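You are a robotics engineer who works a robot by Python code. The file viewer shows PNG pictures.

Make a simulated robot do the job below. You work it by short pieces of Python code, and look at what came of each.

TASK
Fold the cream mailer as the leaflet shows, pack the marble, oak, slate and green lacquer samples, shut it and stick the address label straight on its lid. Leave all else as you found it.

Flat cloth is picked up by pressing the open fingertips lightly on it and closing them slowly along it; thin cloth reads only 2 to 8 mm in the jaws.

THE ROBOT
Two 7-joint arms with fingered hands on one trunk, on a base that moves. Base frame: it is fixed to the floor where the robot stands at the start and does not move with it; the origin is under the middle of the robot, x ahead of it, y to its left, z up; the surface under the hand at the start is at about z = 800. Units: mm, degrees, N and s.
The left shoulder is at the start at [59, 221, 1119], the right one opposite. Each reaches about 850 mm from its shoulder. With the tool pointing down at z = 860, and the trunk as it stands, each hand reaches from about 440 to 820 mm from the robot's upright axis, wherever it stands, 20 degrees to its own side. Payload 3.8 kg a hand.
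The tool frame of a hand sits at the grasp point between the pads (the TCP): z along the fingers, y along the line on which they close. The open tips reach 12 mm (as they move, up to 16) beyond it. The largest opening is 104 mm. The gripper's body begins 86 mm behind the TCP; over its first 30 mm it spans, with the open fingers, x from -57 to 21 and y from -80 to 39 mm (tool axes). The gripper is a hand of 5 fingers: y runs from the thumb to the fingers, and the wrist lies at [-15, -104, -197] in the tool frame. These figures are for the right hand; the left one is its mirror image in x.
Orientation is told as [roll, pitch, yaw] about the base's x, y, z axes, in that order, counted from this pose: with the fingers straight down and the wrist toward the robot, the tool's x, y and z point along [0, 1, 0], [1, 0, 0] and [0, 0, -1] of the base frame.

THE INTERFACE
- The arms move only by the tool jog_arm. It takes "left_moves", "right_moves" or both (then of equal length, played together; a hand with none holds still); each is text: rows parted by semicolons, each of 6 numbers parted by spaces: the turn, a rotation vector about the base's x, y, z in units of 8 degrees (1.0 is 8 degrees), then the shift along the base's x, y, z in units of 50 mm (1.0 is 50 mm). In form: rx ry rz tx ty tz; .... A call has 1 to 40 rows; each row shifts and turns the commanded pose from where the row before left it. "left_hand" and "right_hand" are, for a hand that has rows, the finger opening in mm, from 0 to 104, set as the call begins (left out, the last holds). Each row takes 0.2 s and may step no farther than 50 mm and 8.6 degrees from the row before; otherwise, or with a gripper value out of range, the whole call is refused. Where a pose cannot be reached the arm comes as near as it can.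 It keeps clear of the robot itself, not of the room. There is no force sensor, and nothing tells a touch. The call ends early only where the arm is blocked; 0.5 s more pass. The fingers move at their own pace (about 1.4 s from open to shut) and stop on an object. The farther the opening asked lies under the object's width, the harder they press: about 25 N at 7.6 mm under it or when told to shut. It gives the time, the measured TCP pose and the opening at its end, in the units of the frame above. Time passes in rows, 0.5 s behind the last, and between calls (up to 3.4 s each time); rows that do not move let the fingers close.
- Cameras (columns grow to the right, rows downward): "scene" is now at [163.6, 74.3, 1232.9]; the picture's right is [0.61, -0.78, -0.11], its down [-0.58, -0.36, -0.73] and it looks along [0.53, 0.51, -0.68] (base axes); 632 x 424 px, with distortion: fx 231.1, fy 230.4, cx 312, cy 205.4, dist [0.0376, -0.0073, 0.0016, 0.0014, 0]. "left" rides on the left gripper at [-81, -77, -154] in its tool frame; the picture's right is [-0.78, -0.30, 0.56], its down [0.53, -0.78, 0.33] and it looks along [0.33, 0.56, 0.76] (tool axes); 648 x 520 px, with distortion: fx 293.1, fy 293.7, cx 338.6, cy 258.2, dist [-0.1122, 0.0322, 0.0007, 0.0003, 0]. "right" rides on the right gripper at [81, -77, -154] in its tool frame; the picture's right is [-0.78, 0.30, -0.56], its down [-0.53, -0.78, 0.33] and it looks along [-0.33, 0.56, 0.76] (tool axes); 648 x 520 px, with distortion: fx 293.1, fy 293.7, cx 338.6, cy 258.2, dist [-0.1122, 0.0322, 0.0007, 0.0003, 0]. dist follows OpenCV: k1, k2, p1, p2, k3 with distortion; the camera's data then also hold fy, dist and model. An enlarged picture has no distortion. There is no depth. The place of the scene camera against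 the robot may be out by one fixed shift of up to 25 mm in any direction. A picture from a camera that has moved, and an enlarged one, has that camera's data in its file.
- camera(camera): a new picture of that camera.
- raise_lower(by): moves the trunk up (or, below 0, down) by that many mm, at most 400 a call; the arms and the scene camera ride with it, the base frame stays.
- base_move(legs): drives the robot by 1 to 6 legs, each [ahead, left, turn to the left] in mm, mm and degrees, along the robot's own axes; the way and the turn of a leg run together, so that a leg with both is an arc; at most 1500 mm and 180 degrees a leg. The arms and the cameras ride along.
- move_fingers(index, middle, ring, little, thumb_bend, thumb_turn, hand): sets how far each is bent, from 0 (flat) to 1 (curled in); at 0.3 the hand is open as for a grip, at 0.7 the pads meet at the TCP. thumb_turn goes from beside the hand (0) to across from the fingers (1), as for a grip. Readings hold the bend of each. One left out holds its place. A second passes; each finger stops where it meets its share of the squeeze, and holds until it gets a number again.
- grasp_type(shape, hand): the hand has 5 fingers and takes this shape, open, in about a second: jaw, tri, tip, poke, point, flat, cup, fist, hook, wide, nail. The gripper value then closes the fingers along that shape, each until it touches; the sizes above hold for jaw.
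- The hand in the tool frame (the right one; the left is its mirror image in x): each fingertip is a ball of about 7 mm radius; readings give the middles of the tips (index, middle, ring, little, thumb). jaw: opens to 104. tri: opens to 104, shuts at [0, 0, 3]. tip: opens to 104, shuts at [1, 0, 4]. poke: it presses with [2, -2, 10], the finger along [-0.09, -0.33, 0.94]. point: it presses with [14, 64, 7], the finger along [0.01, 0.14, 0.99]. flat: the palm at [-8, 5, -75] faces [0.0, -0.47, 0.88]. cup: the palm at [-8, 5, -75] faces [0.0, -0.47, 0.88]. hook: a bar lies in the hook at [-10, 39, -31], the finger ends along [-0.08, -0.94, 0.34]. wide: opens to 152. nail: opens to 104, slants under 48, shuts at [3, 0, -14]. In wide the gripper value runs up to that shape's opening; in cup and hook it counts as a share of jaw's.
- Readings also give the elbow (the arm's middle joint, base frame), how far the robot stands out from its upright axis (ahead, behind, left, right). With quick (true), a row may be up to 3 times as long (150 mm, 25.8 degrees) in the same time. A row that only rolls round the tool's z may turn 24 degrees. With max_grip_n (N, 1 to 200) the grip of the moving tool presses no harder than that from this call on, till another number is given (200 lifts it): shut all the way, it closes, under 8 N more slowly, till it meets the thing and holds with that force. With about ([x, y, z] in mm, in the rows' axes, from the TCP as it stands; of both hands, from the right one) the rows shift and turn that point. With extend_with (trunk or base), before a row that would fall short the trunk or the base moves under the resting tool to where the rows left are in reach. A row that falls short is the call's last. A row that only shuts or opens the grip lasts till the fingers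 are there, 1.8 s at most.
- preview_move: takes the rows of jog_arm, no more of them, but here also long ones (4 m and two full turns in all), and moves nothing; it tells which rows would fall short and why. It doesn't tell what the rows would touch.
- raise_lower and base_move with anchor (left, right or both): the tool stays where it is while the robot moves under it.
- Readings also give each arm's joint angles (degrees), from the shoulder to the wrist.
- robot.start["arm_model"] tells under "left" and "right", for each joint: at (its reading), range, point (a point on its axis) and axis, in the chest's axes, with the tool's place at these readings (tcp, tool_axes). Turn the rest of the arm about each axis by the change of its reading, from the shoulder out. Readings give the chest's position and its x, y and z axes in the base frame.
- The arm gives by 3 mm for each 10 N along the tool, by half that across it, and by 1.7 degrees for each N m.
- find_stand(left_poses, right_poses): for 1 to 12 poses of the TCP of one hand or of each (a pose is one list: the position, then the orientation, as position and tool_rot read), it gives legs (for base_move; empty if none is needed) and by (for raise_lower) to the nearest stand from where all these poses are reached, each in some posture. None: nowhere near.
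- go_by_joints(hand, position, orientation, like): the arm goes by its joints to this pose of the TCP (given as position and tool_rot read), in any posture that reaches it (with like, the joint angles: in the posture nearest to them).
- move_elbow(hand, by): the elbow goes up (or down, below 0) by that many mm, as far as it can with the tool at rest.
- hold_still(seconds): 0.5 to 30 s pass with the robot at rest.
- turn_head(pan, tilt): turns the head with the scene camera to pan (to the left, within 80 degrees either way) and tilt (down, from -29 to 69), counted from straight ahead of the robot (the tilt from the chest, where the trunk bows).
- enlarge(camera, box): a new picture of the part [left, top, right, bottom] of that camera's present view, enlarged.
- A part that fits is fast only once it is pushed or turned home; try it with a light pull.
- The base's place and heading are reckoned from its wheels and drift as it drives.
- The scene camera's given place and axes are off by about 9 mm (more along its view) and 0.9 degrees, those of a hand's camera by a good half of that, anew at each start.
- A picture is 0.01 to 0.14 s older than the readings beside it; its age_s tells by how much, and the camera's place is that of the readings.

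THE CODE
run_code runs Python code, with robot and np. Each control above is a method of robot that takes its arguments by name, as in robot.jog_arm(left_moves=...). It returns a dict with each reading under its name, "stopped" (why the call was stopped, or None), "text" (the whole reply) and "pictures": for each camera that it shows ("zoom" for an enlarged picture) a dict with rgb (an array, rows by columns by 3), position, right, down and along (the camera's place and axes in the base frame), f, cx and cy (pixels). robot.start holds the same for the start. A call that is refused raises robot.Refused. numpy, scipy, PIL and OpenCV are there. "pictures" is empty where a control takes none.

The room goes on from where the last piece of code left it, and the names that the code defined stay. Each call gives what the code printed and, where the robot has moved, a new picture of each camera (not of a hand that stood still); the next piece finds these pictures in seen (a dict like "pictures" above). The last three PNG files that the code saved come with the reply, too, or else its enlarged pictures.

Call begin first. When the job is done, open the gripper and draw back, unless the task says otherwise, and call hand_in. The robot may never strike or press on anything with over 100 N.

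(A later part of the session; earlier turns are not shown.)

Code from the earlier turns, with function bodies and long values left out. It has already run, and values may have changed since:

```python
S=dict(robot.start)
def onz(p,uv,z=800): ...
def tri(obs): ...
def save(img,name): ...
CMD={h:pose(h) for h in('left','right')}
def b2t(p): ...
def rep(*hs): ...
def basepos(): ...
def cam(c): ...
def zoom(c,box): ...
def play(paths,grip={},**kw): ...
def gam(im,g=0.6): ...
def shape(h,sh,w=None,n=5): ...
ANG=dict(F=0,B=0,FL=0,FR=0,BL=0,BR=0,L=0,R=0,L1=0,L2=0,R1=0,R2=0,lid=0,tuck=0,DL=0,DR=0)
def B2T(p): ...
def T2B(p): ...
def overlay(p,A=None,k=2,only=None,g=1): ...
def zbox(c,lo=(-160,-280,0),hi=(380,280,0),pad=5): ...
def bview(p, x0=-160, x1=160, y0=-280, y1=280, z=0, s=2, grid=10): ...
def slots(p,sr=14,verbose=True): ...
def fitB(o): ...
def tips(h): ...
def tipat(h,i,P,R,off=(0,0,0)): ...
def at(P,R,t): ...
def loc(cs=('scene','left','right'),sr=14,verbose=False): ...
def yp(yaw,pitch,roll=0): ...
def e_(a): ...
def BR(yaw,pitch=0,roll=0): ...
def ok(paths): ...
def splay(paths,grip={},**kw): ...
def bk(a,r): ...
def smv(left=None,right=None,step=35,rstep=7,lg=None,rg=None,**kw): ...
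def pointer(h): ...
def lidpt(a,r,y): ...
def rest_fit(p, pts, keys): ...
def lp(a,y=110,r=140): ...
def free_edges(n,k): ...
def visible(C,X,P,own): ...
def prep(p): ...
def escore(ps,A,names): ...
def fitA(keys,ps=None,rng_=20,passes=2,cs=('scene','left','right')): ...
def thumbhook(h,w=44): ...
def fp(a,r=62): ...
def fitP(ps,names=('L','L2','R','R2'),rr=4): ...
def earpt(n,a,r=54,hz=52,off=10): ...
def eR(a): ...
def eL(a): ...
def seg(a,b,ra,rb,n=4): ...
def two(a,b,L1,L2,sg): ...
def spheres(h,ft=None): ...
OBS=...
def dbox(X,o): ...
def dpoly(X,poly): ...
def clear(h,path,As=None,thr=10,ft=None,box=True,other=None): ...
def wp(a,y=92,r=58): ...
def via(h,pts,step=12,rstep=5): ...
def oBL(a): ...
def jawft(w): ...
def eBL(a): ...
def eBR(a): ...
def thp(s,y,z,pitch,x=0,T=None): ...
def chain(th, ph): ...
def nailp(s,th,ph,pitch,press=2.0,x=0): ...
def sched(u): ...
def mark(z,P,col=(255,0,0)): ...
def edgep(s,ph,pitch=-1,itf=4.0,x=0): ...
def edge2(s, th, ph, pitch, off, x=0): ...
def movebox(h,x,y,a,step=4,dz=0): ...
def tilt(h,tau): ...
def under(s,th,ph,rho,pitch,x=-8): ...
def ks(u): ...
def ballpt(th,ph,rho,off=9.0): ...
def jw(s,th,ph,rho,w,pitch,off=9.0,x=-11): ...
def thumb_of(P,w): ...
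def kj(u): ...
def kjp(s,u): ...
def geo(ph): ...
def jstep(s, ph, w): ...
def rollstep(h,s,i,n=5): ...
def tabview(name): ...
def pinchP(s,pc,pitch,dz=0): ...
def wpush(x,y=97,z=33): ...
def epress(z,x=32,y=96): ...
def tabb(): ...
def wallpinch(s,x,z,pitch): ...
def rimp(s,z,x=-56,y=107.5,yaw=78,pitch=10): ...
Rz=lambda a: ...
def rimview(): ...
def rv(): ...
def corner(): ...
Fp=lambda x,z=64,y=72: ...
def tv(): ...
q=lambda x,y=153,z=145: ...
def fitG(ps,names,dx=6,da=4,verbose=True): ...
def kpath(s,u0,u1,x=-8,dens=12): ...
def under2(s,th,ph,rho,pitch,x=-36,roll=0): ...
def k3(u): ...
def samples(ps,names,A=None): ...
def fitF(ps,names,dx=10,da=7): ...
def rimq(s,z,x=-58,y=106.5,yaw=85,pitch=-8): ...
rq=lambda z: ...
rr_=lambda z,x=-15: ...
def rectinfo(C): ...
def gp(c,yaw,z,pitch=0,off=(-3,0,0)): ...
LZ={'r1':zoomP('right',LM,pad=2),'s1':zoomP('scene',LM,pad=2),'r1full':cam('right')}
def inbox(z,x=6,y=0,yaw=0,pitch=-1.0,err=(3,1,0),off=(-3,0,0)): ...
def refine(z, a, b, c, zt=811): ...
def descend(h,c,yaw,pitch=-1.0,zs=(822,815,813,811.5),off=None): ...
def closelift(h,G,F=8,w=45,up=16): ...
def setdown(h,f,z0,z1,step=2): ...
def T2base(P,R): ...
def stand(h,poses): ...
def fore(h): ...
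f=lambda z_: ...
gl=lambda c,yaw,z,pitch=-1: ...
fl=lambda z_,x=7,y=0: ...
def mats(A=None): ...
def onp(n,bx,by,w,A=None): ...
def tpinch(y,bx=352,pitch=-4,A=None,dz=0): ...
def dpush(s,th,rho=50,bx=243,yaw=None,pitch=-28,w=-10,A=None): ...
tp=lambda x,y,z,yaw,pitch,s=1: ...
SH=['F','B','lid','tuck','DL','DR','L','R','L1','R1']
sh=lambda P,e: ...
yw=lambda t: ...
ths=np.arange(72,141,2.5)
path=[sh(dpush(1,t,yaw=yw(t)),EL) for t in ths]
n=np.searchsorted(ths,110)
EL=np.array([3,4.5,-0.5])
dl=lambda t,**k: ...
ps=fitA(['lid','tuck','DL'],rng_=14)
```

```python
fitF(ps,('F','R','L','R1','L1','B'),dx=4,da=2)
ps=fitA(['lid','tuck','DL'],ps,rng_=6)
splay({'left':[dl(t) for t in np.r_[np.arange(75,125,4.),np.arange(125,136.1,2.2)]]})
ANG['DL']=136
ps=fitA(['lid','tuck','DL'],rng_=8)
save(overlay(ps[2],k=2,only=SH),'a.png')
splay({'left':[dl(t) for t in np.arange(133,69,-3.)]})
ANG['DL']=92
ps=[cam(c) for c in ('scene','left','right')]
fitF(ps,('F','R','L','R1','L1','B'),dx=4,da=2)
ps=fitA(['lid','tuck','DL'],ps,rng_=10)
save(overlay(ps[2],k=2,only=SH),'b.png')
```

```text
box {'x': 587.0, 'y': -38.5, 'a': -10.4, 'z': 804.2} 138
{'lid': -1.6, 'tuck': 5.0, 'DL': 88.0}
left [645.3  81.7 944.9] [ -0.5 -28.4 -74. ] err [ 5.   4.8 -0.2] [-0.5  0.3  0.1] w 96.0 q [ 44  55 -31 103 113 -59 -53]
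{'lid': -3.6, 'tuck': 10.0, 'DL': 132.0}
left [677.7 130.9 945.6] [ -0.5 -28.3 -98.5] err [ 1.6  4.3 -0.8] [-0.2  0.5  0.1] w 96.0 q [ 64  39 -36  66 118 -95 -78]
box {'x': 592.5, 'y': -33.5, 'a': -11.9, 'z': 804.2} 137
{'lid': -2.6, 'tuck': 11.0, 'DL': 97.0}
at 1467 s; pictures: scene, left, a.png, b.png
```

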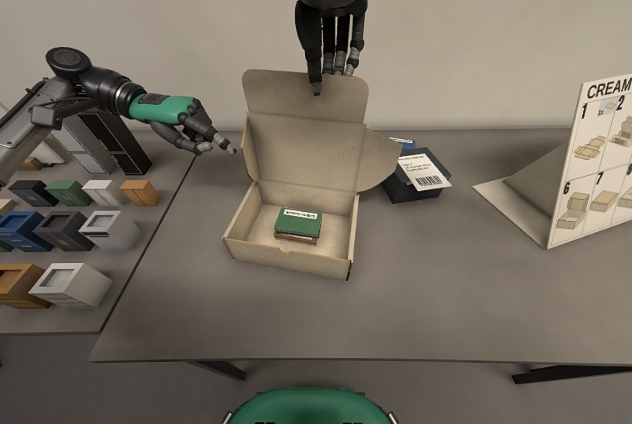

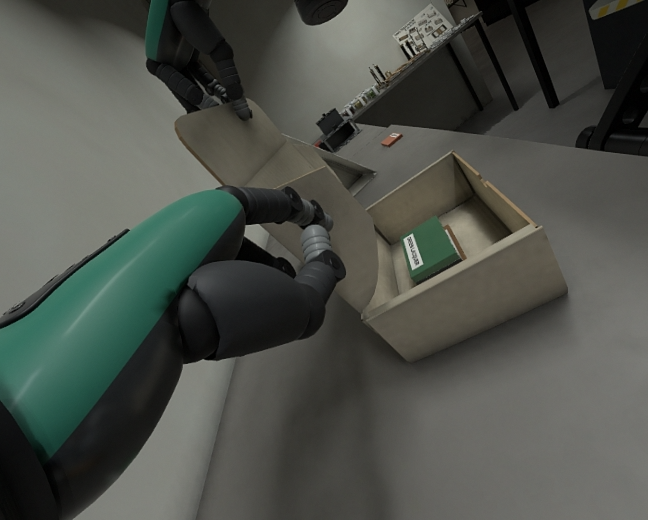

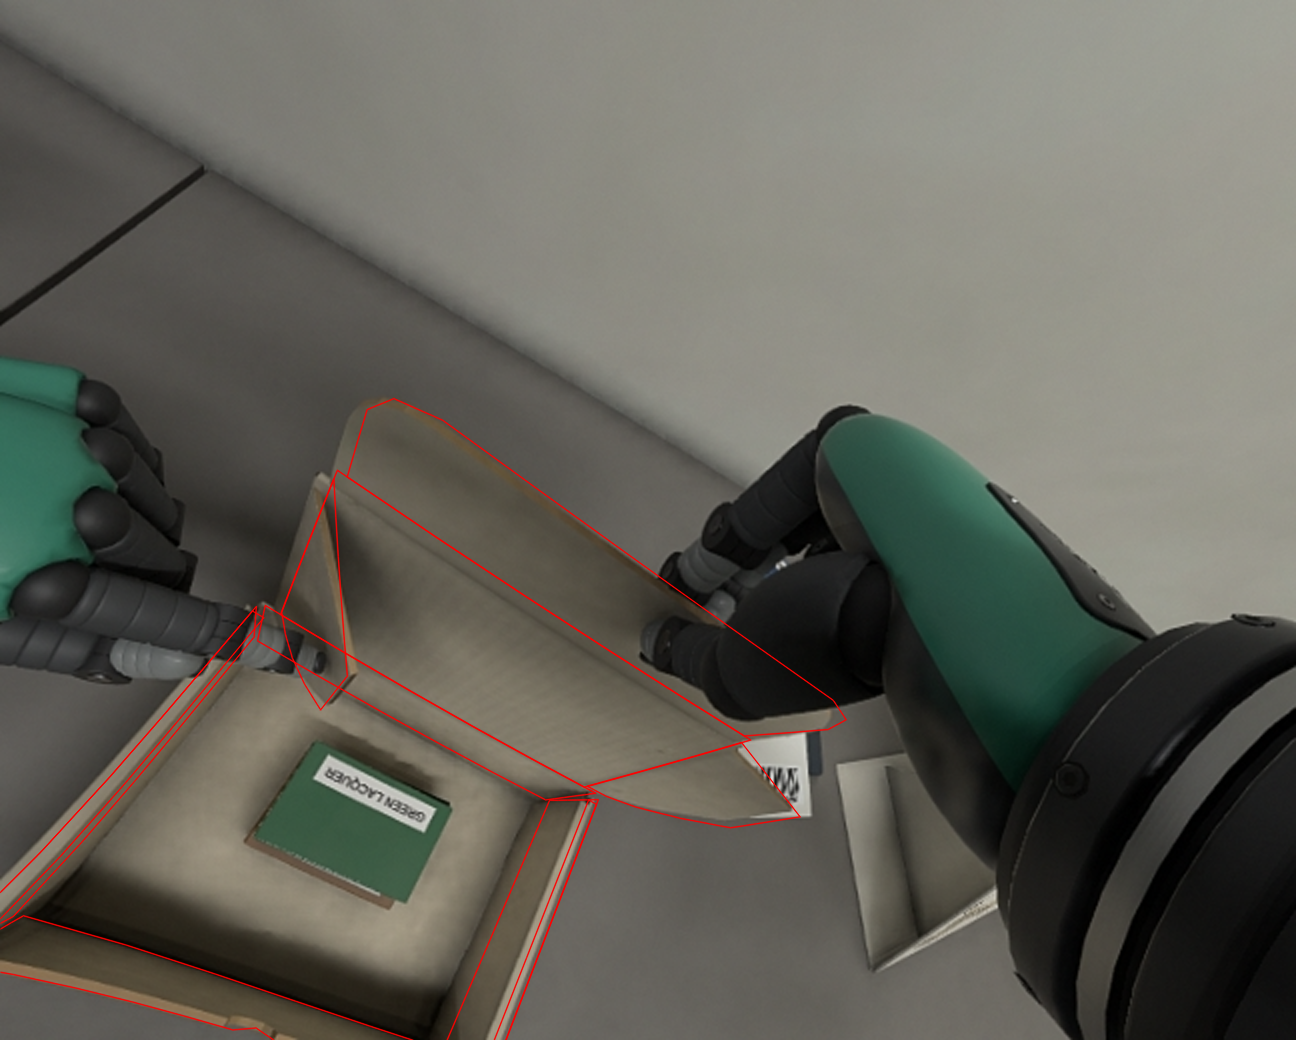

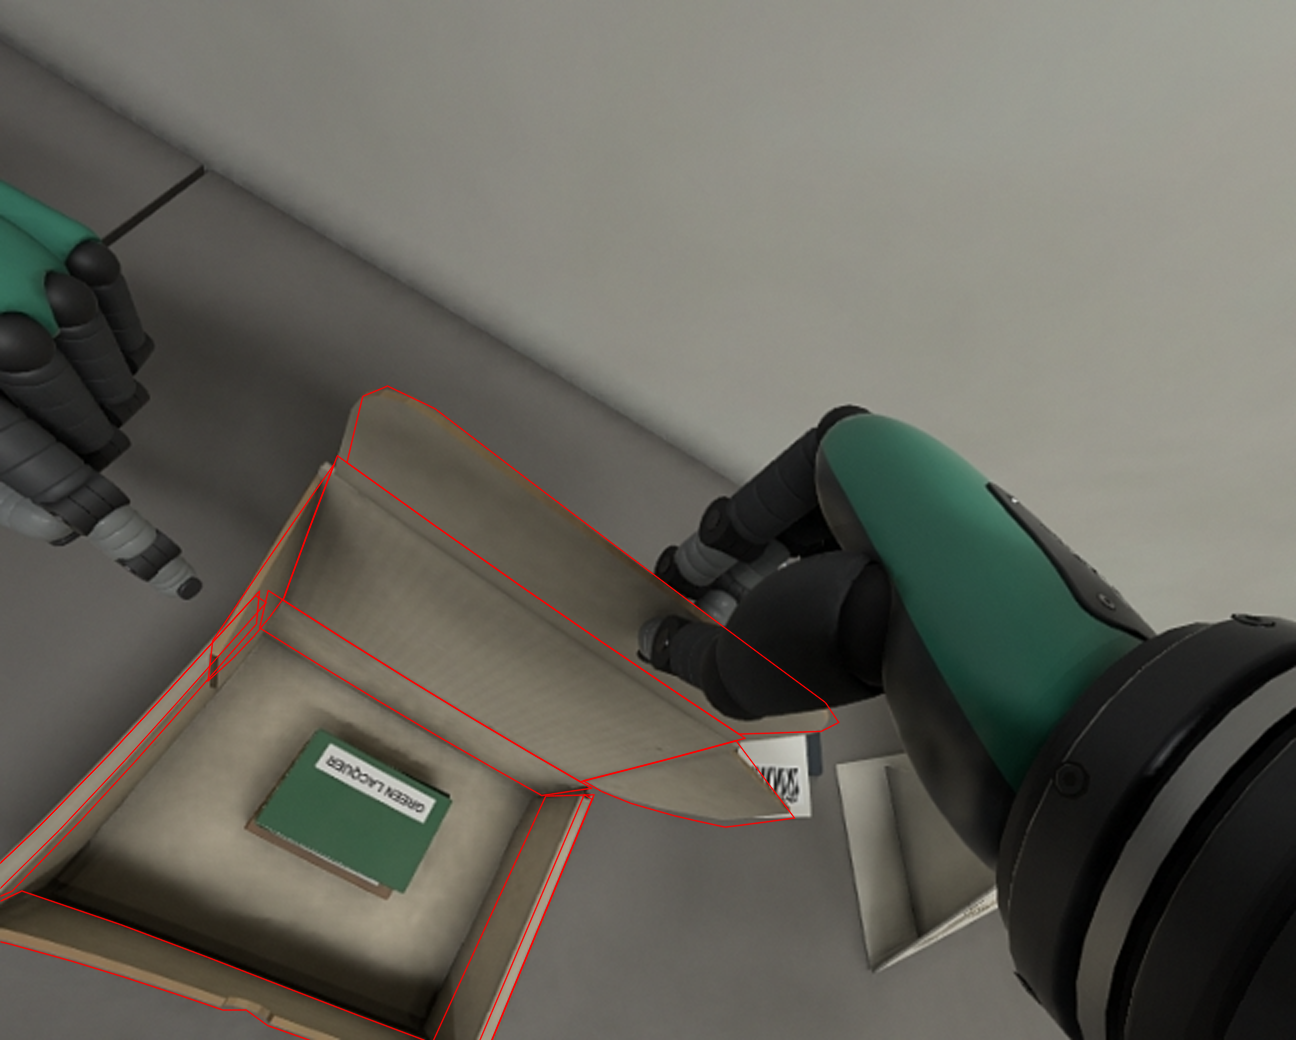

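```python
path=via('left',[tp(40,170,180,80,-25,1),tp(10,200,200,70,-22,1)],step=20)
clear('left',path)
splay({'left':path})
play({'right':[CMD['right']]*6},{'right':50})
p,R=CMD['right']
smv(right=(p+[0,0,60],R),step=15)
ps=[cam(c) for c in ('scene','left','right')]
fitF(ps,('F','R','L','R1','L1','B'),dx=6,da=3)
ps=fitA(['lid','tuck','DL','DR'],ps,rng_=10)
save(overlay(ps[0],k=2,only=SH),'a.png')
basepos()
```

```text
clear left {}
left [653.1 223.3 980.5] [ -0.2 -22.  -81.7] err [ 3.7  3.4 -0.1] [-0.   0.2  0.2] w 96.0 q [ 56  60 -27  84 122 -86 -65]
right [ 675.6  -73.4 1140.2] [-0.5 -3.7 -7.7] err [ 2.   0.4 -2.9] [-0.5  0.4 -0. ] w 50.3 q [ 116   23  -74   94   66 -102   72]
box {'x': 597.5, 'y': -34.5, 'a': -12.4, 'z': 804.2} 179
{'lid': -0.6, 'tuck': 11.0, 'DL': 99.0, 'DR': 4.0}
at 1473 s; pictures: scene, right, left, a.png
```

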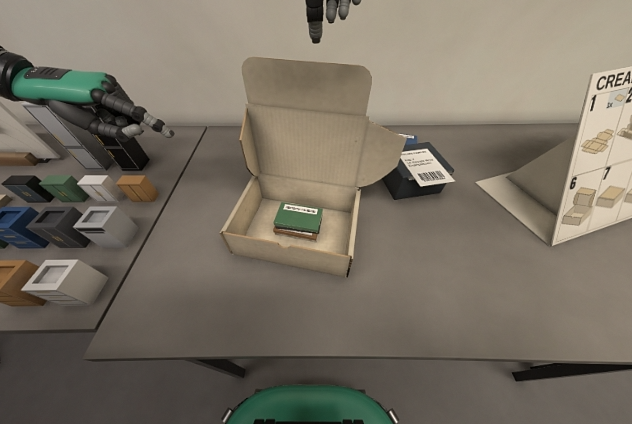

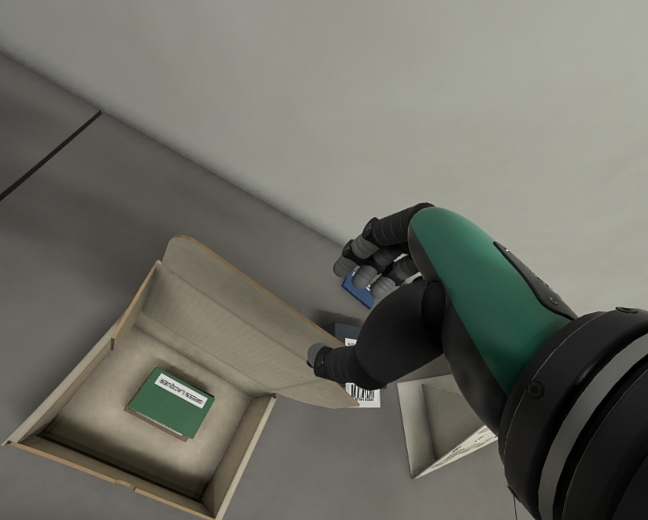

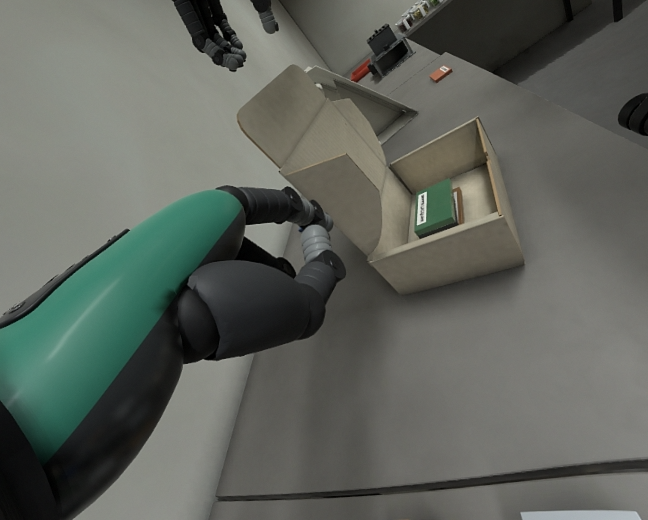

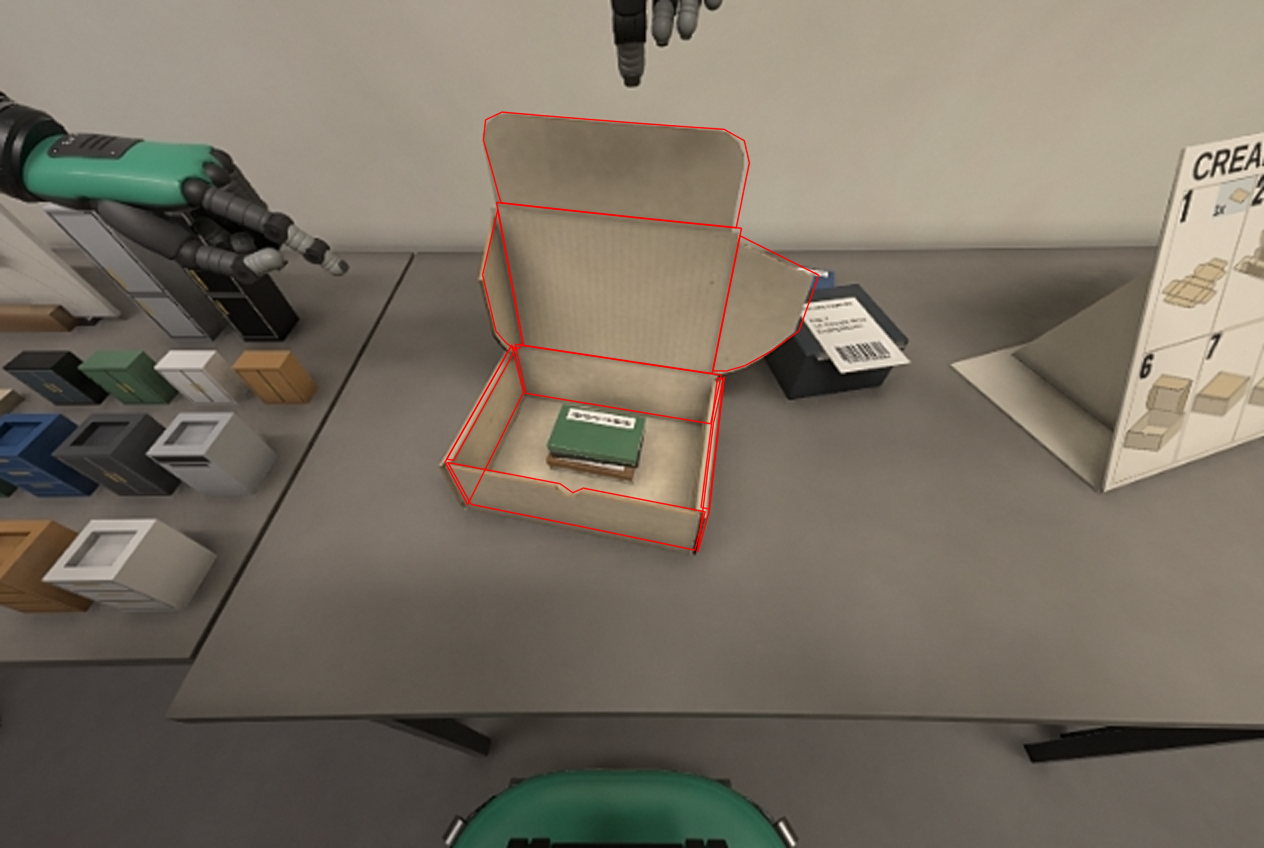

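```python
FTP=np.array(S['left_fingertips']).copy();FTPR=FTP*[-1,1,1]
FTJ=np.array(S['right_fingertips']).copy()
p,R=CMD['right']
w1=(B2T([30,-130,345]),BR(30,-10))
pr=via('right',[w1,tp(20,200,215,70,-22,-1)],step=30,rstep=7)
clear('right',pr,thr=25)
ok({'right':pr})
cm=CMD['right'];CMD['right']=pr[-1]
pr2=via('right',[tp(20,200,175,70,-22,-1),tp(80,190,172,75,-25,-1),tp(106,182,170,82,-27,-1),dpush(-1,-12)],step=15)
ths=np.arange(-10,139,4.)
pr3=[dpush(-1,t,yaw=yw(t)) for t in ths]
clear('right',pr2,thr=25,ft=FTPR)
clear('right',pr3,[{'DR':t} for t in ths],thr=25,ft=FTPR)
CMD['right']=cm
ok({'right':pr+pr2+pr3})
print(basepos(), S['chest position'] if 'chest position' in S else [k for k in S])
```

```text
clear right {}
clear right {'wrist/leaflet': (-19, 12), 'index/DR': (14, 8), 'cam/leaflet': (15, 10), 'thumb/DR': (21, 13)}
clear right {'wrist/leaflet': (-18, 0), 'index/DR': (-1, 0), 'thumb/DR': (14, 0), 'cam/leaflet': (22, 1)}
[132.2 -48.9  -0.1] [49.6, 338.3, 1128.5]
at 1473 s; pictures: scene
```

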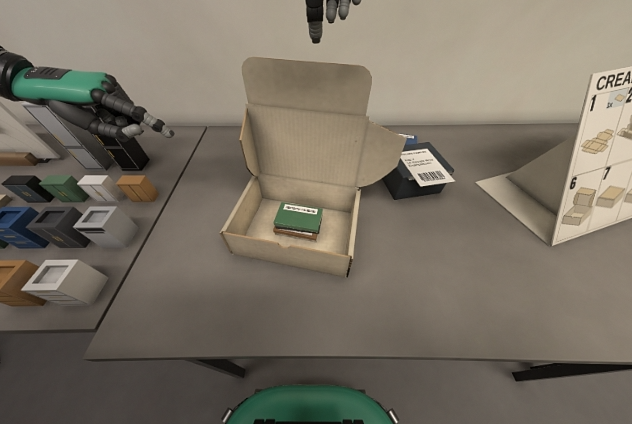

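```python
ps=[cam(c) for c in ('scene','left','right')]
print(onz(ps[0],[(553,246),(475,181)],802))
print(onz(ps[2],[(415,478),(398,383)],802))
z1=zoom('left',[290,50,430,160]);save(gam(z1['rgb'],1.3),'a.png');print(z1['rgb'].shape)
z2=zoom('scene',[460,50,632,260]);save(z2['rgb'],'b.png');print(z2['rgb'].shape)
W=[p+R@np.array([-15,-104,-197]) for p,R in pr+pr2+pr3];print(np.array(W)[::3].round())
```

```text
[[ 563.3 -532.3  802. ]
 [ 747.5 -467.9  802. ]]
[[ 563.2 -539.   802. ]
 [ 742.9 -472.   802. ]]
(520, 648, 3)
(421, 632, 3)
[[ 537. -103. 1331.]
 [ 487. -193. 1327.]
 [ 466. -289. 1273.]
 [ 468. -384. 1193.]
 [ 476. -443. 1126.]
 [ 491. -446. 1096.]
 [ 537. -456. 1087.]
 [ 588. -466. 1077.]
 [ 638. -452. 1068.]
 [ 649. -444. 1065.]
 [ 637. -443. 1066.]
 [ 625. -441. 1067.]
 [ 614. -436. 1067.]
 [ 604. -430. 1068.]
 [ 595. -421. 1069.]
 [ 585. -412. 1069.]
 [ 569. -400. 1069.]
 [ 553. -386. 1070.]
 [ 539. -371. 1070.]
 [ 525. -355. 1070.]
 [ 509. -336. 1069.]
 [ 496. -317. 1069.]]
at 1473 s; pictures: a.png, b.png
```

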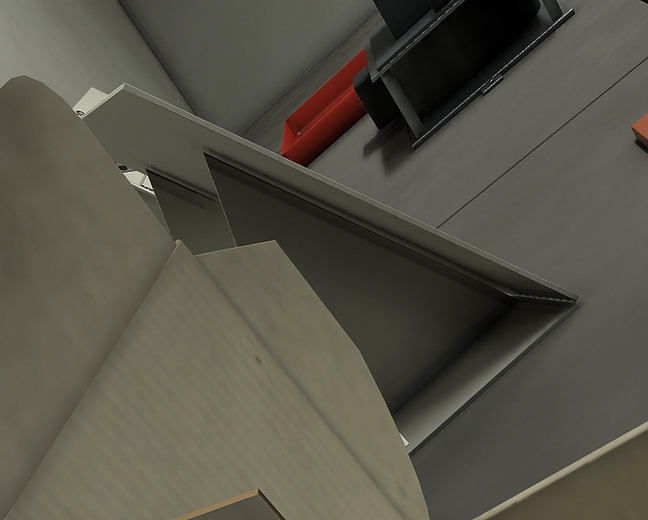

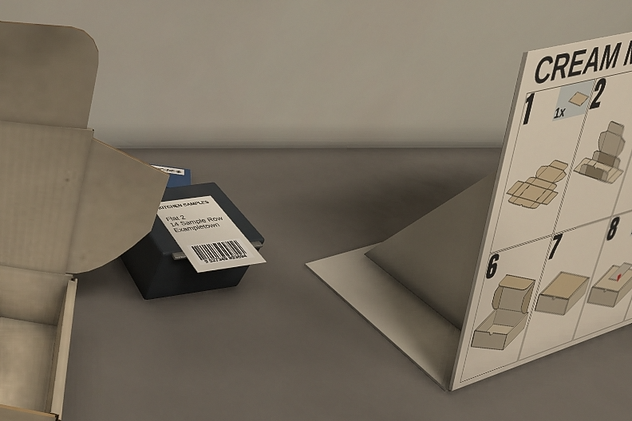

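```python
print(tri([(z1,(125,84)),(z2,(526,52))]))
print(tri([(z1,(577,298)),(z2,(451,390))]))
print(b2t(S['right_elbow']))
```

```text
(array([ 701.8, -476.8, 1063.4]), [0.4252050196550822, 0.42520501965557084])
(array([ 561.6, -525.1,  806. ]), [0.606062170519696, 0.606062170519657])
[ 461.3 -361.6 1210. ]
at 1473 s; pictures: none, as the robot has not moved
```

```python
e0=np.array([562,-528,804.]);e1=np.array([702,-477,1064.]);ed=np.array([0.335,-0.942,0])*420
LEAF=np.array([e0,e1,e1+ed,e0+ed])
OBS['leaflet']=([740,-690,860],[110,190,60],19.5)
def leafd(h,path,ft=None):
    sp=np.concatenate(list(spheres(h,ft).values()))
    d=[(dpoly(sp[:,:3]@R.T+p,LEAF)-sp[:,3]).min() for p,R in path];print('leaf min',round(min(d)),int(np.argmin(d)))
ywr=lambda t: np.interp(t,[0,60,110,140],[78,80,74,62])
ptr=lambda t: np.interp(t,[0,60],[-20,-28])
drp=lambda t,**k: dpush(-1,t,yaw=ywr(t),pitch=ptr(t),**k)
CMD['right']=pr[-1]
pr2=via('right',[tp(20,200,175,70,-22,-1),tp(80,192,172,72,-20,-1),tp(108,182,170,76,-20,-1),drp(-14)],step=15)
ths=np.arange(-10,139,4.)
pr3=[drp(t) for t in ths]
clear('right',pr2,thr=25,ft=FTPR);leafd('right',pr+pr2+pr3,FTPR)
clear('right',pr3,[{'DR':t} for t in ths],thr=25,ft=FTPR)
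CMD['right']=cm
ok({'right':pr+pr2+pr3})
splay({'right':pr})
shape('right','point')
print(b2t(S['right_elbow']))
```

```text
clear right {'thumb/DR': (12, 13), 'index/DR': (14, 13)}
leaf min 69 24
clear right {'index/DR': (-4, 0), 'thumb/DR': (11, 0), 'middle/DR': (23, 0)}
right [ 556.8 -291.1  993.3] [ -0.3 -22.   57.5] err [ 2.4 -0.2 -2.3] [-0.1 -0.2 -0.2] w 50.3 q [ 84 100 -71 127 133 -42 -48]
[ 173.6 -565.8 1135. ]
at 1477 s; pictures: scene, right
```

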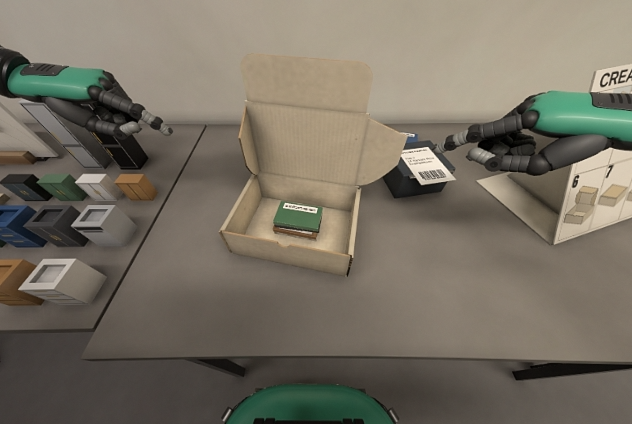

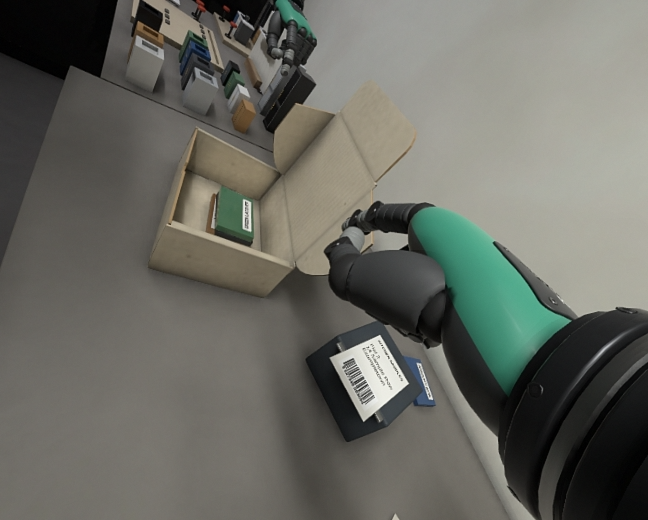

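```python
LZ['r2']=zoom('right',[300,315,440,445]);save(LZ['r2']['rgb'],'a.png')
P0=tpinch(25,pitch=-10,dz=55)
pl=via('left',[(B2T([20,170,330]),BR(-35,-12)),P0],step=30,rstep=7)
clear('left',pl,thr=25);ok({'left':pl})
splay({'left':pl[:len(pl)//2]})
shape('left','jaw',50)
clear('left',pl[len(pl)//2:],thr=25)
splay({'left':pl[len(pl)//2:]})
ps=[cam(c) for c in ('scene','left','right')]
fitF(ps,('F','R','L','R1','L1','B'),dx=4,da=2)
ps=fitA(['lid','tuck','DL','DR'],ps,rng_=6)
save(overlay(ps[1],k=2,only=SH),'b.png')
```

```text
clear left {}
left [ 659.1  132.7 1132.2] [ -0.4 -12.  -47.2] err [ 5.4  5.5 -2. ] [-0.3  0.3  0.2] w 96.0 q [ 82  56 -36 104  92 -82  -2]
clear left {}
left [ 688.9  -22.7 1137.7] [  0.  -10.2 -12.2] err [ 4.9  5.3 -0.2] [-0.  -0.2  0.2] w 49.4 q [ 99  28 -57 103  55 -95  50]
box {'x': 597.0, 'y': -33.0, 'a': -12.7, 'z': 804.2} 129
{'lid': -0.6, 'tuck': 9.0, 'DL': 98.0, 'DR': 1.0}
at 1484 s; pictures: scene, left, a.png, b.png
```

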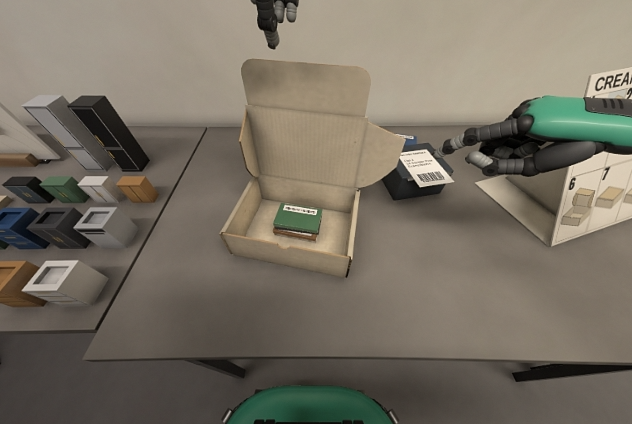

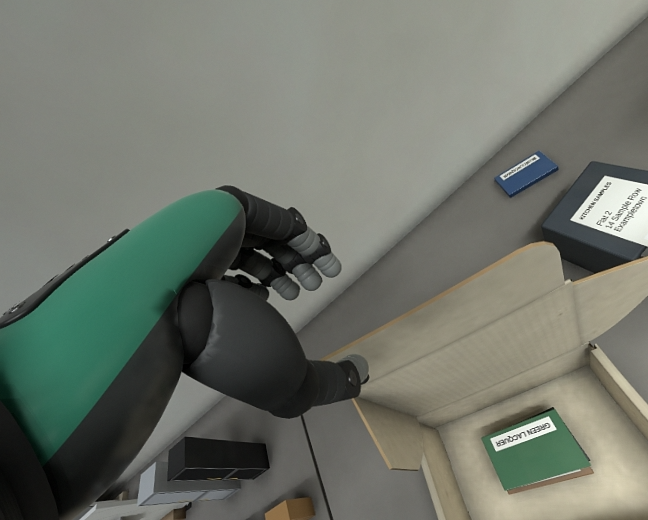

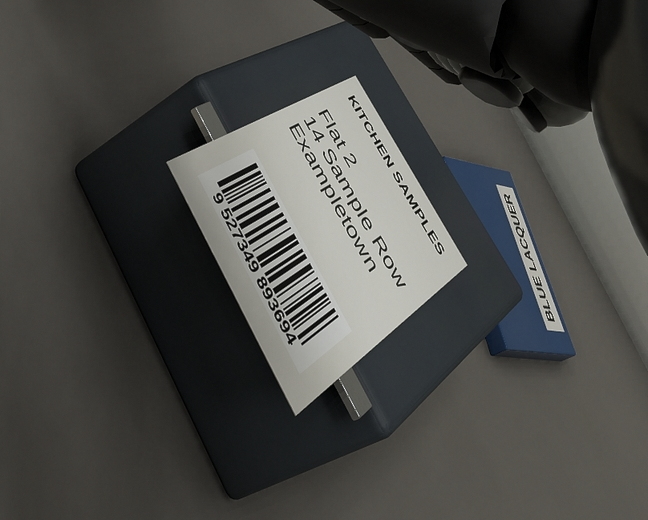

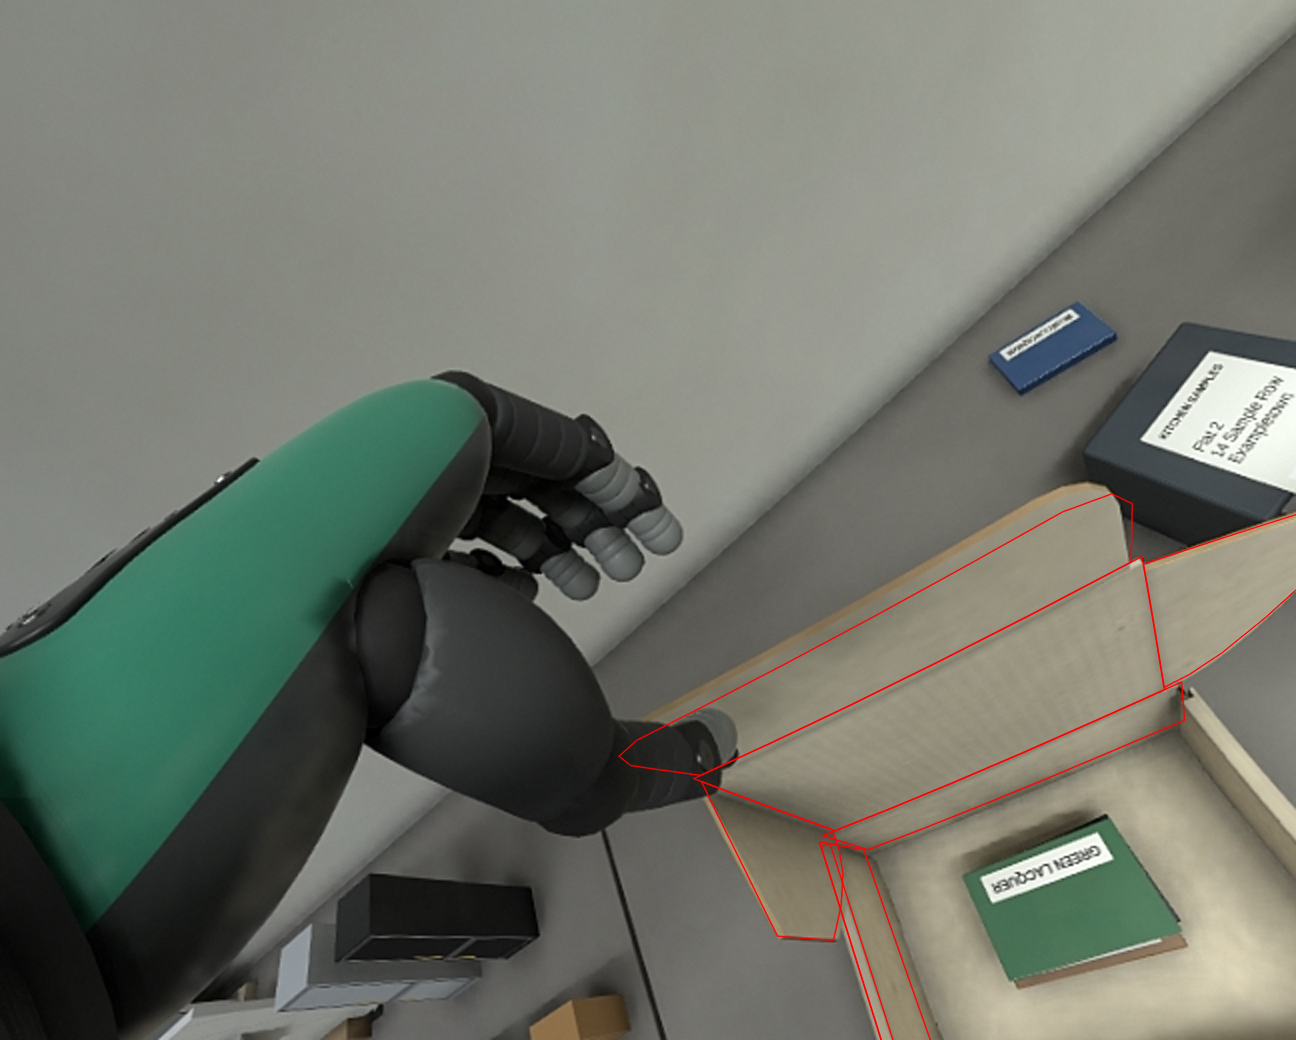

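```python
ANG['tuck']=3
EL=np.array([4.5,5,-0.5])
pl=via('left',[sh(tpinch(-10,pitch=-6,dz=45),EL),sh(tpinch(-10,pitch=-6),EL)],step=12)
splay({'left':pl})
play({'left':[CMD['left']]*8},{'left':0},max_grip_n=20);rep('left')
ER=np.array([2.4,0,-2])
pr2=[sh(P,ER) for P in via('right',[tp(20,200,175,70,-22,-1),tp(80,192,172,72,-20,-1),tp(108,182,170,76,-20,-1),drp(-14)],step=15)]
clear('right',pr2,thr=25)
clear('right',[drp(t) for t in ths],[{'DR':t} for t in ths],thr=20)
splay({'right':pr2})
ps=[cam(c) for c in ('scene','left','right')]
save(overlay(ps[2],k=2,only=SH),'a.png')
```

```text
left [ 683.8  -63.6 1083.4] [ -0.3  -6.1 -12.4] err [ 5.2  4.1 -0.4] [-0.3 -0.   0.3] w 49.4 q [ 96  23 -62 101  53 -94  55]
left [ 684.7  -62.6 1081.7] [ -0.3  -6.  -12.7] err [ 6.2  5.  -2.1] [-0.3  0.1 -0. ] w 0.1 q [ 96  23 -62 101  54 -94  54]
clear right {'index/DR': (9, 13), 'thumb/DR': (11, 13)}
clear right {'index/DR': (-3, 0), 'thumb/DR': (12, 1)}
right [ 657.5 -258.9  947.3] [ -0.1 -19.6  65.1] err [ 2.4  0.9 -2.7] [-0.4  0.1 -0.2] w 96.2 q [ 86  74 -77 103 128 -48 -53]
at 1493 s; pictures: scene, right, left, a.png
```

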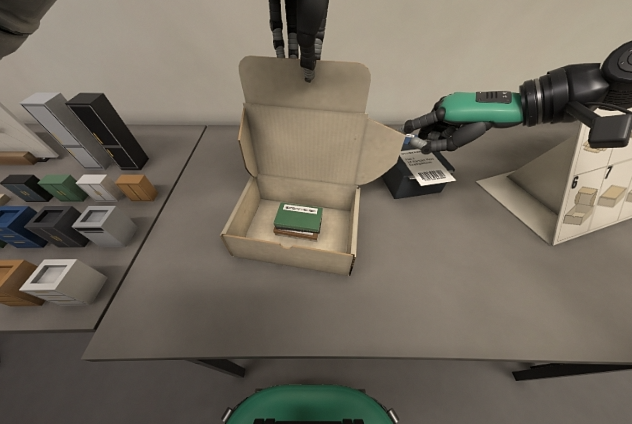

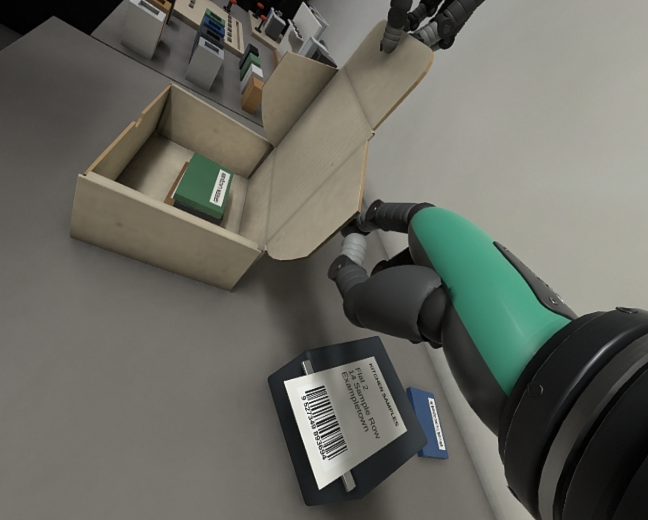

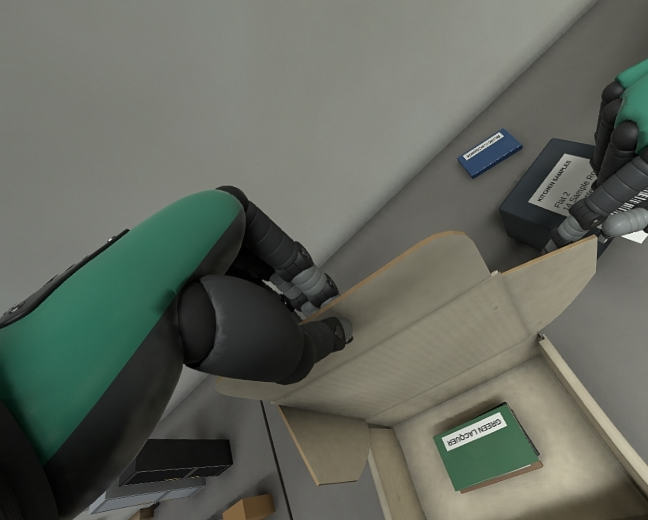

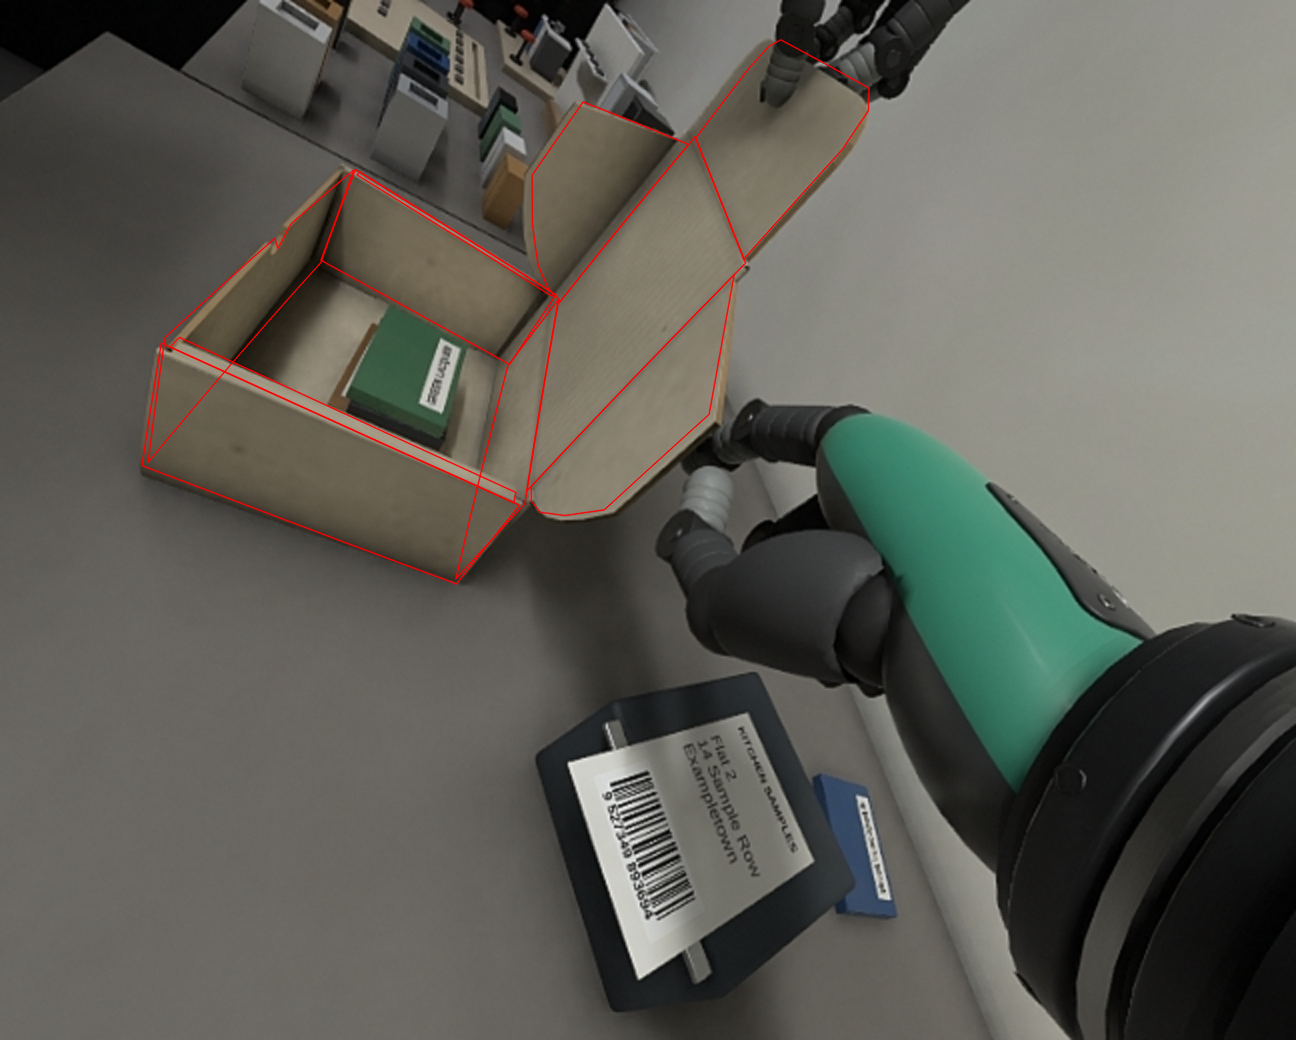

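```python
LZ['r3']=zoom('right',[260,330,440,515])
fitF(ps,('F','R','L','R1','L1','B','lid'),dx=4,da=3)
ps=fitA(['lid','tuck','DL','DR'],ps,rng_=6)
ER=np.array([2.4,0.5,-2.5])
dr=lambda t,**k: sh(drp(t,**k),ER)
splay({'right':[dr(t) for t in np.arange(-11,70.1,3)]})
ANG['DR']=70
ps=[cam(c) for c in ('scene','left','right')]
fitF(ps,('F','R','L','R1','L1','B','lid'),dx=4,da=3)
ps=fitA(['lid','tuck','DR'],ps,rng_=8)
save(overlay(ps[1],k=2,only=SH),'a.png')
```

```text
box {'x': 594.0, 'y': -35.0, 'a': -10.7, 'z': 804.2} 135
{'lid': -1.6, 'tuck': 9.0, 'DL': 100.0, 'DR': -1.0}
right [ 606.4 -226.   945.9] [  0.  -27.6  68. ] err [ 3.1 -0.2 -1.3] [-0.4  0.1 -0.1] w 96.2 q [ 78  81 -75 116 138 -39 -63]
box {'x': 588.0, 'y': -31.5, 'a': -12.4, 'z': 804.2} 123
{'lid': -1.6, 'tuck': 4.0, 'DR': 63.0}
at 1499 s; pictures: scene, right, a.png
```

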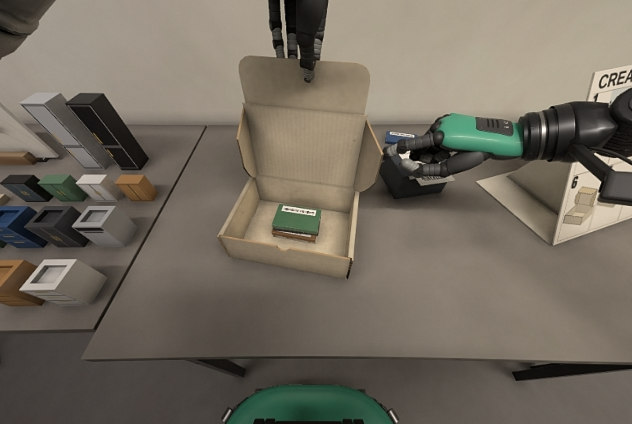

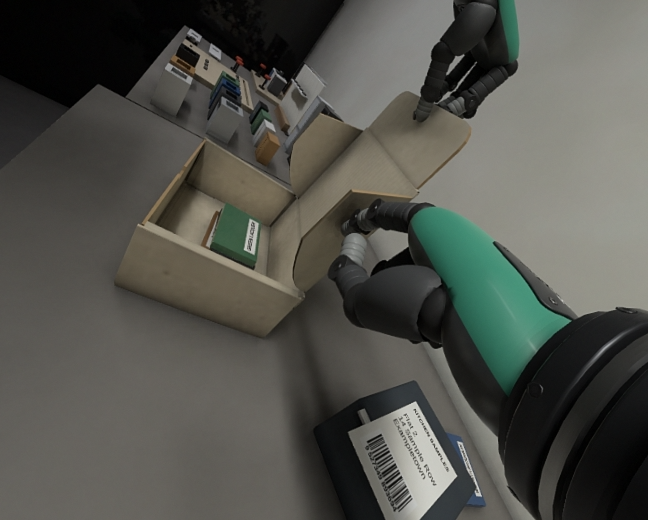

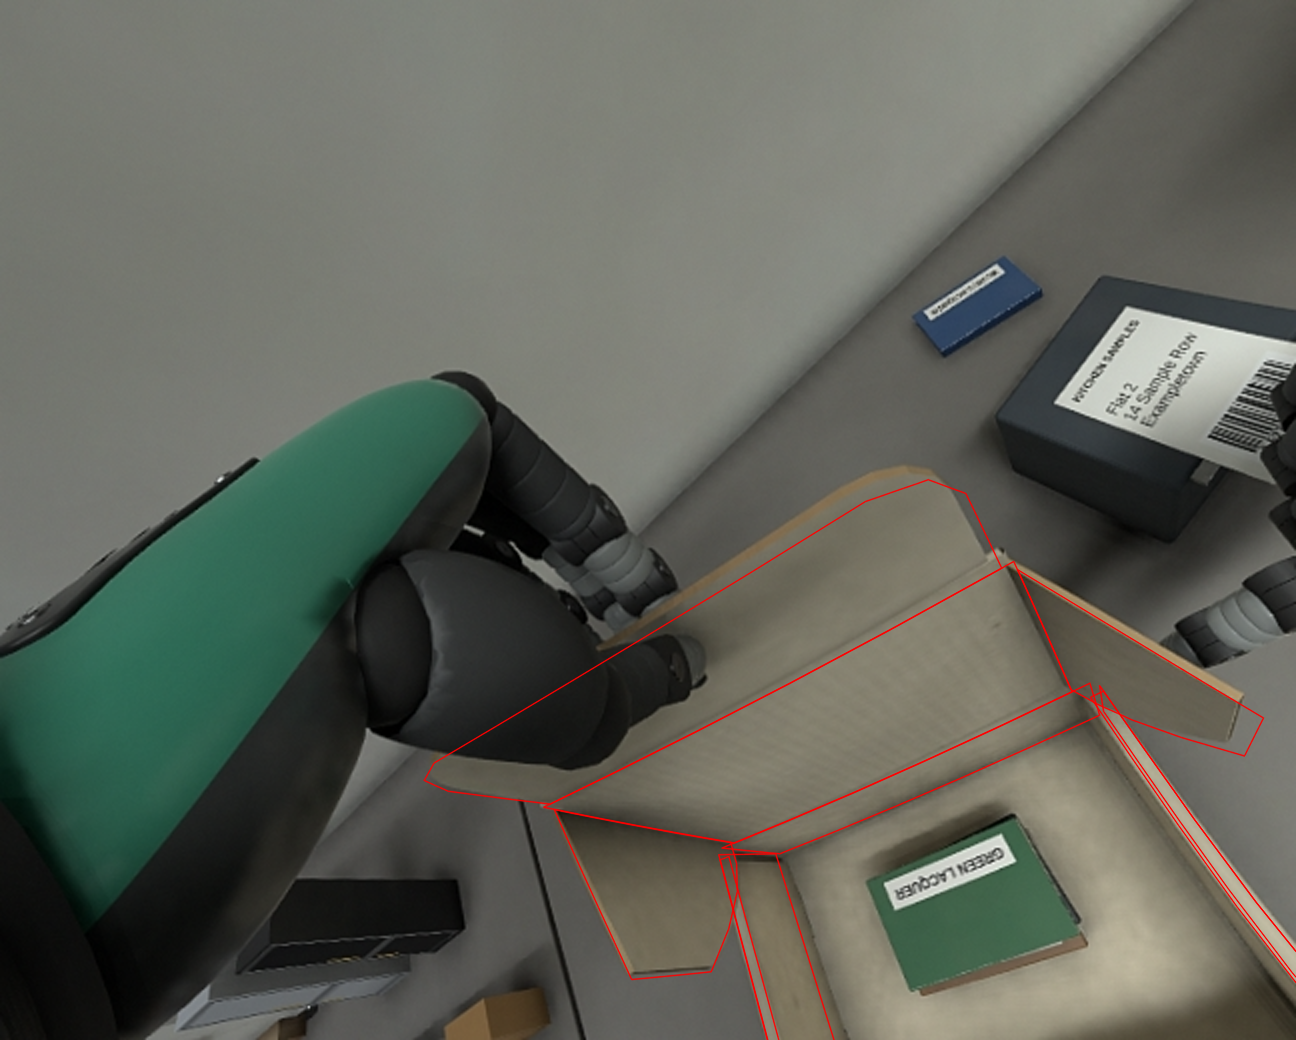

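```python
splay({'right':[dr(t) for t in np.r_[np.arange(66,120,3.),np.arange(120,132.1,2)]]})
ANG['DR']=130
ps=[cam(c) for c in ('scene','left','right')]
fitF(ps,('F','R','L','R1','L1','B','lid'),dx=6,da=3)
ps=fitA(['lid','tuck','DR'],ps,rng_=8)
save(overlay(ps[1],k=2,only=SH),'a.png')
p,R=CMD['right']
splay({'right':via('right',[dr(120),dr(105),dr(90),dr(72)],step=4)})
ANG['DR']=88
ps=[cam(c) for c in ('scene','left','right')]
fitF(ps,('F','R','L','R1','L1','B','lid'),dx=6,da=3)
ps=fitA(['lid','tuck','DR'],ps,rng_=10)
save(overlay(ps[1],k=2,only=SH),'b.png')
```

```text
right [ 592.5 -167.   945.3] [ -0.2 -28.   52.9] err [ 3.   0.4 -1.9] [-0.1 -0.1  0.1] w 0.1 q [ 81  81 -80 132  86 -20  -5]
box {'x': 589.5, 'y': -31.0, 'a': -10.4, 'z': 804.2} 123
{'lid': -2.6, 'tuck': 4.0, 'DR': 127.0}
right [ 603.6 -219.7  947.1] [ -0.5 -28.   67.9] err [ 3.2  0.7 -0.8] [-0.2 -0.4 -0.4] w 96.0 q [ 80  82 -77 117 138 -37 -63]
box {'x': 586.0, 'y': -34.0, 'a': -10.4, 'z': 804.2} 127
{'lid': -1.6, 'tuck': 3.0, 'DR': 80.0}
at 1508 s; pictures: scene, right, a.png, b.png
```

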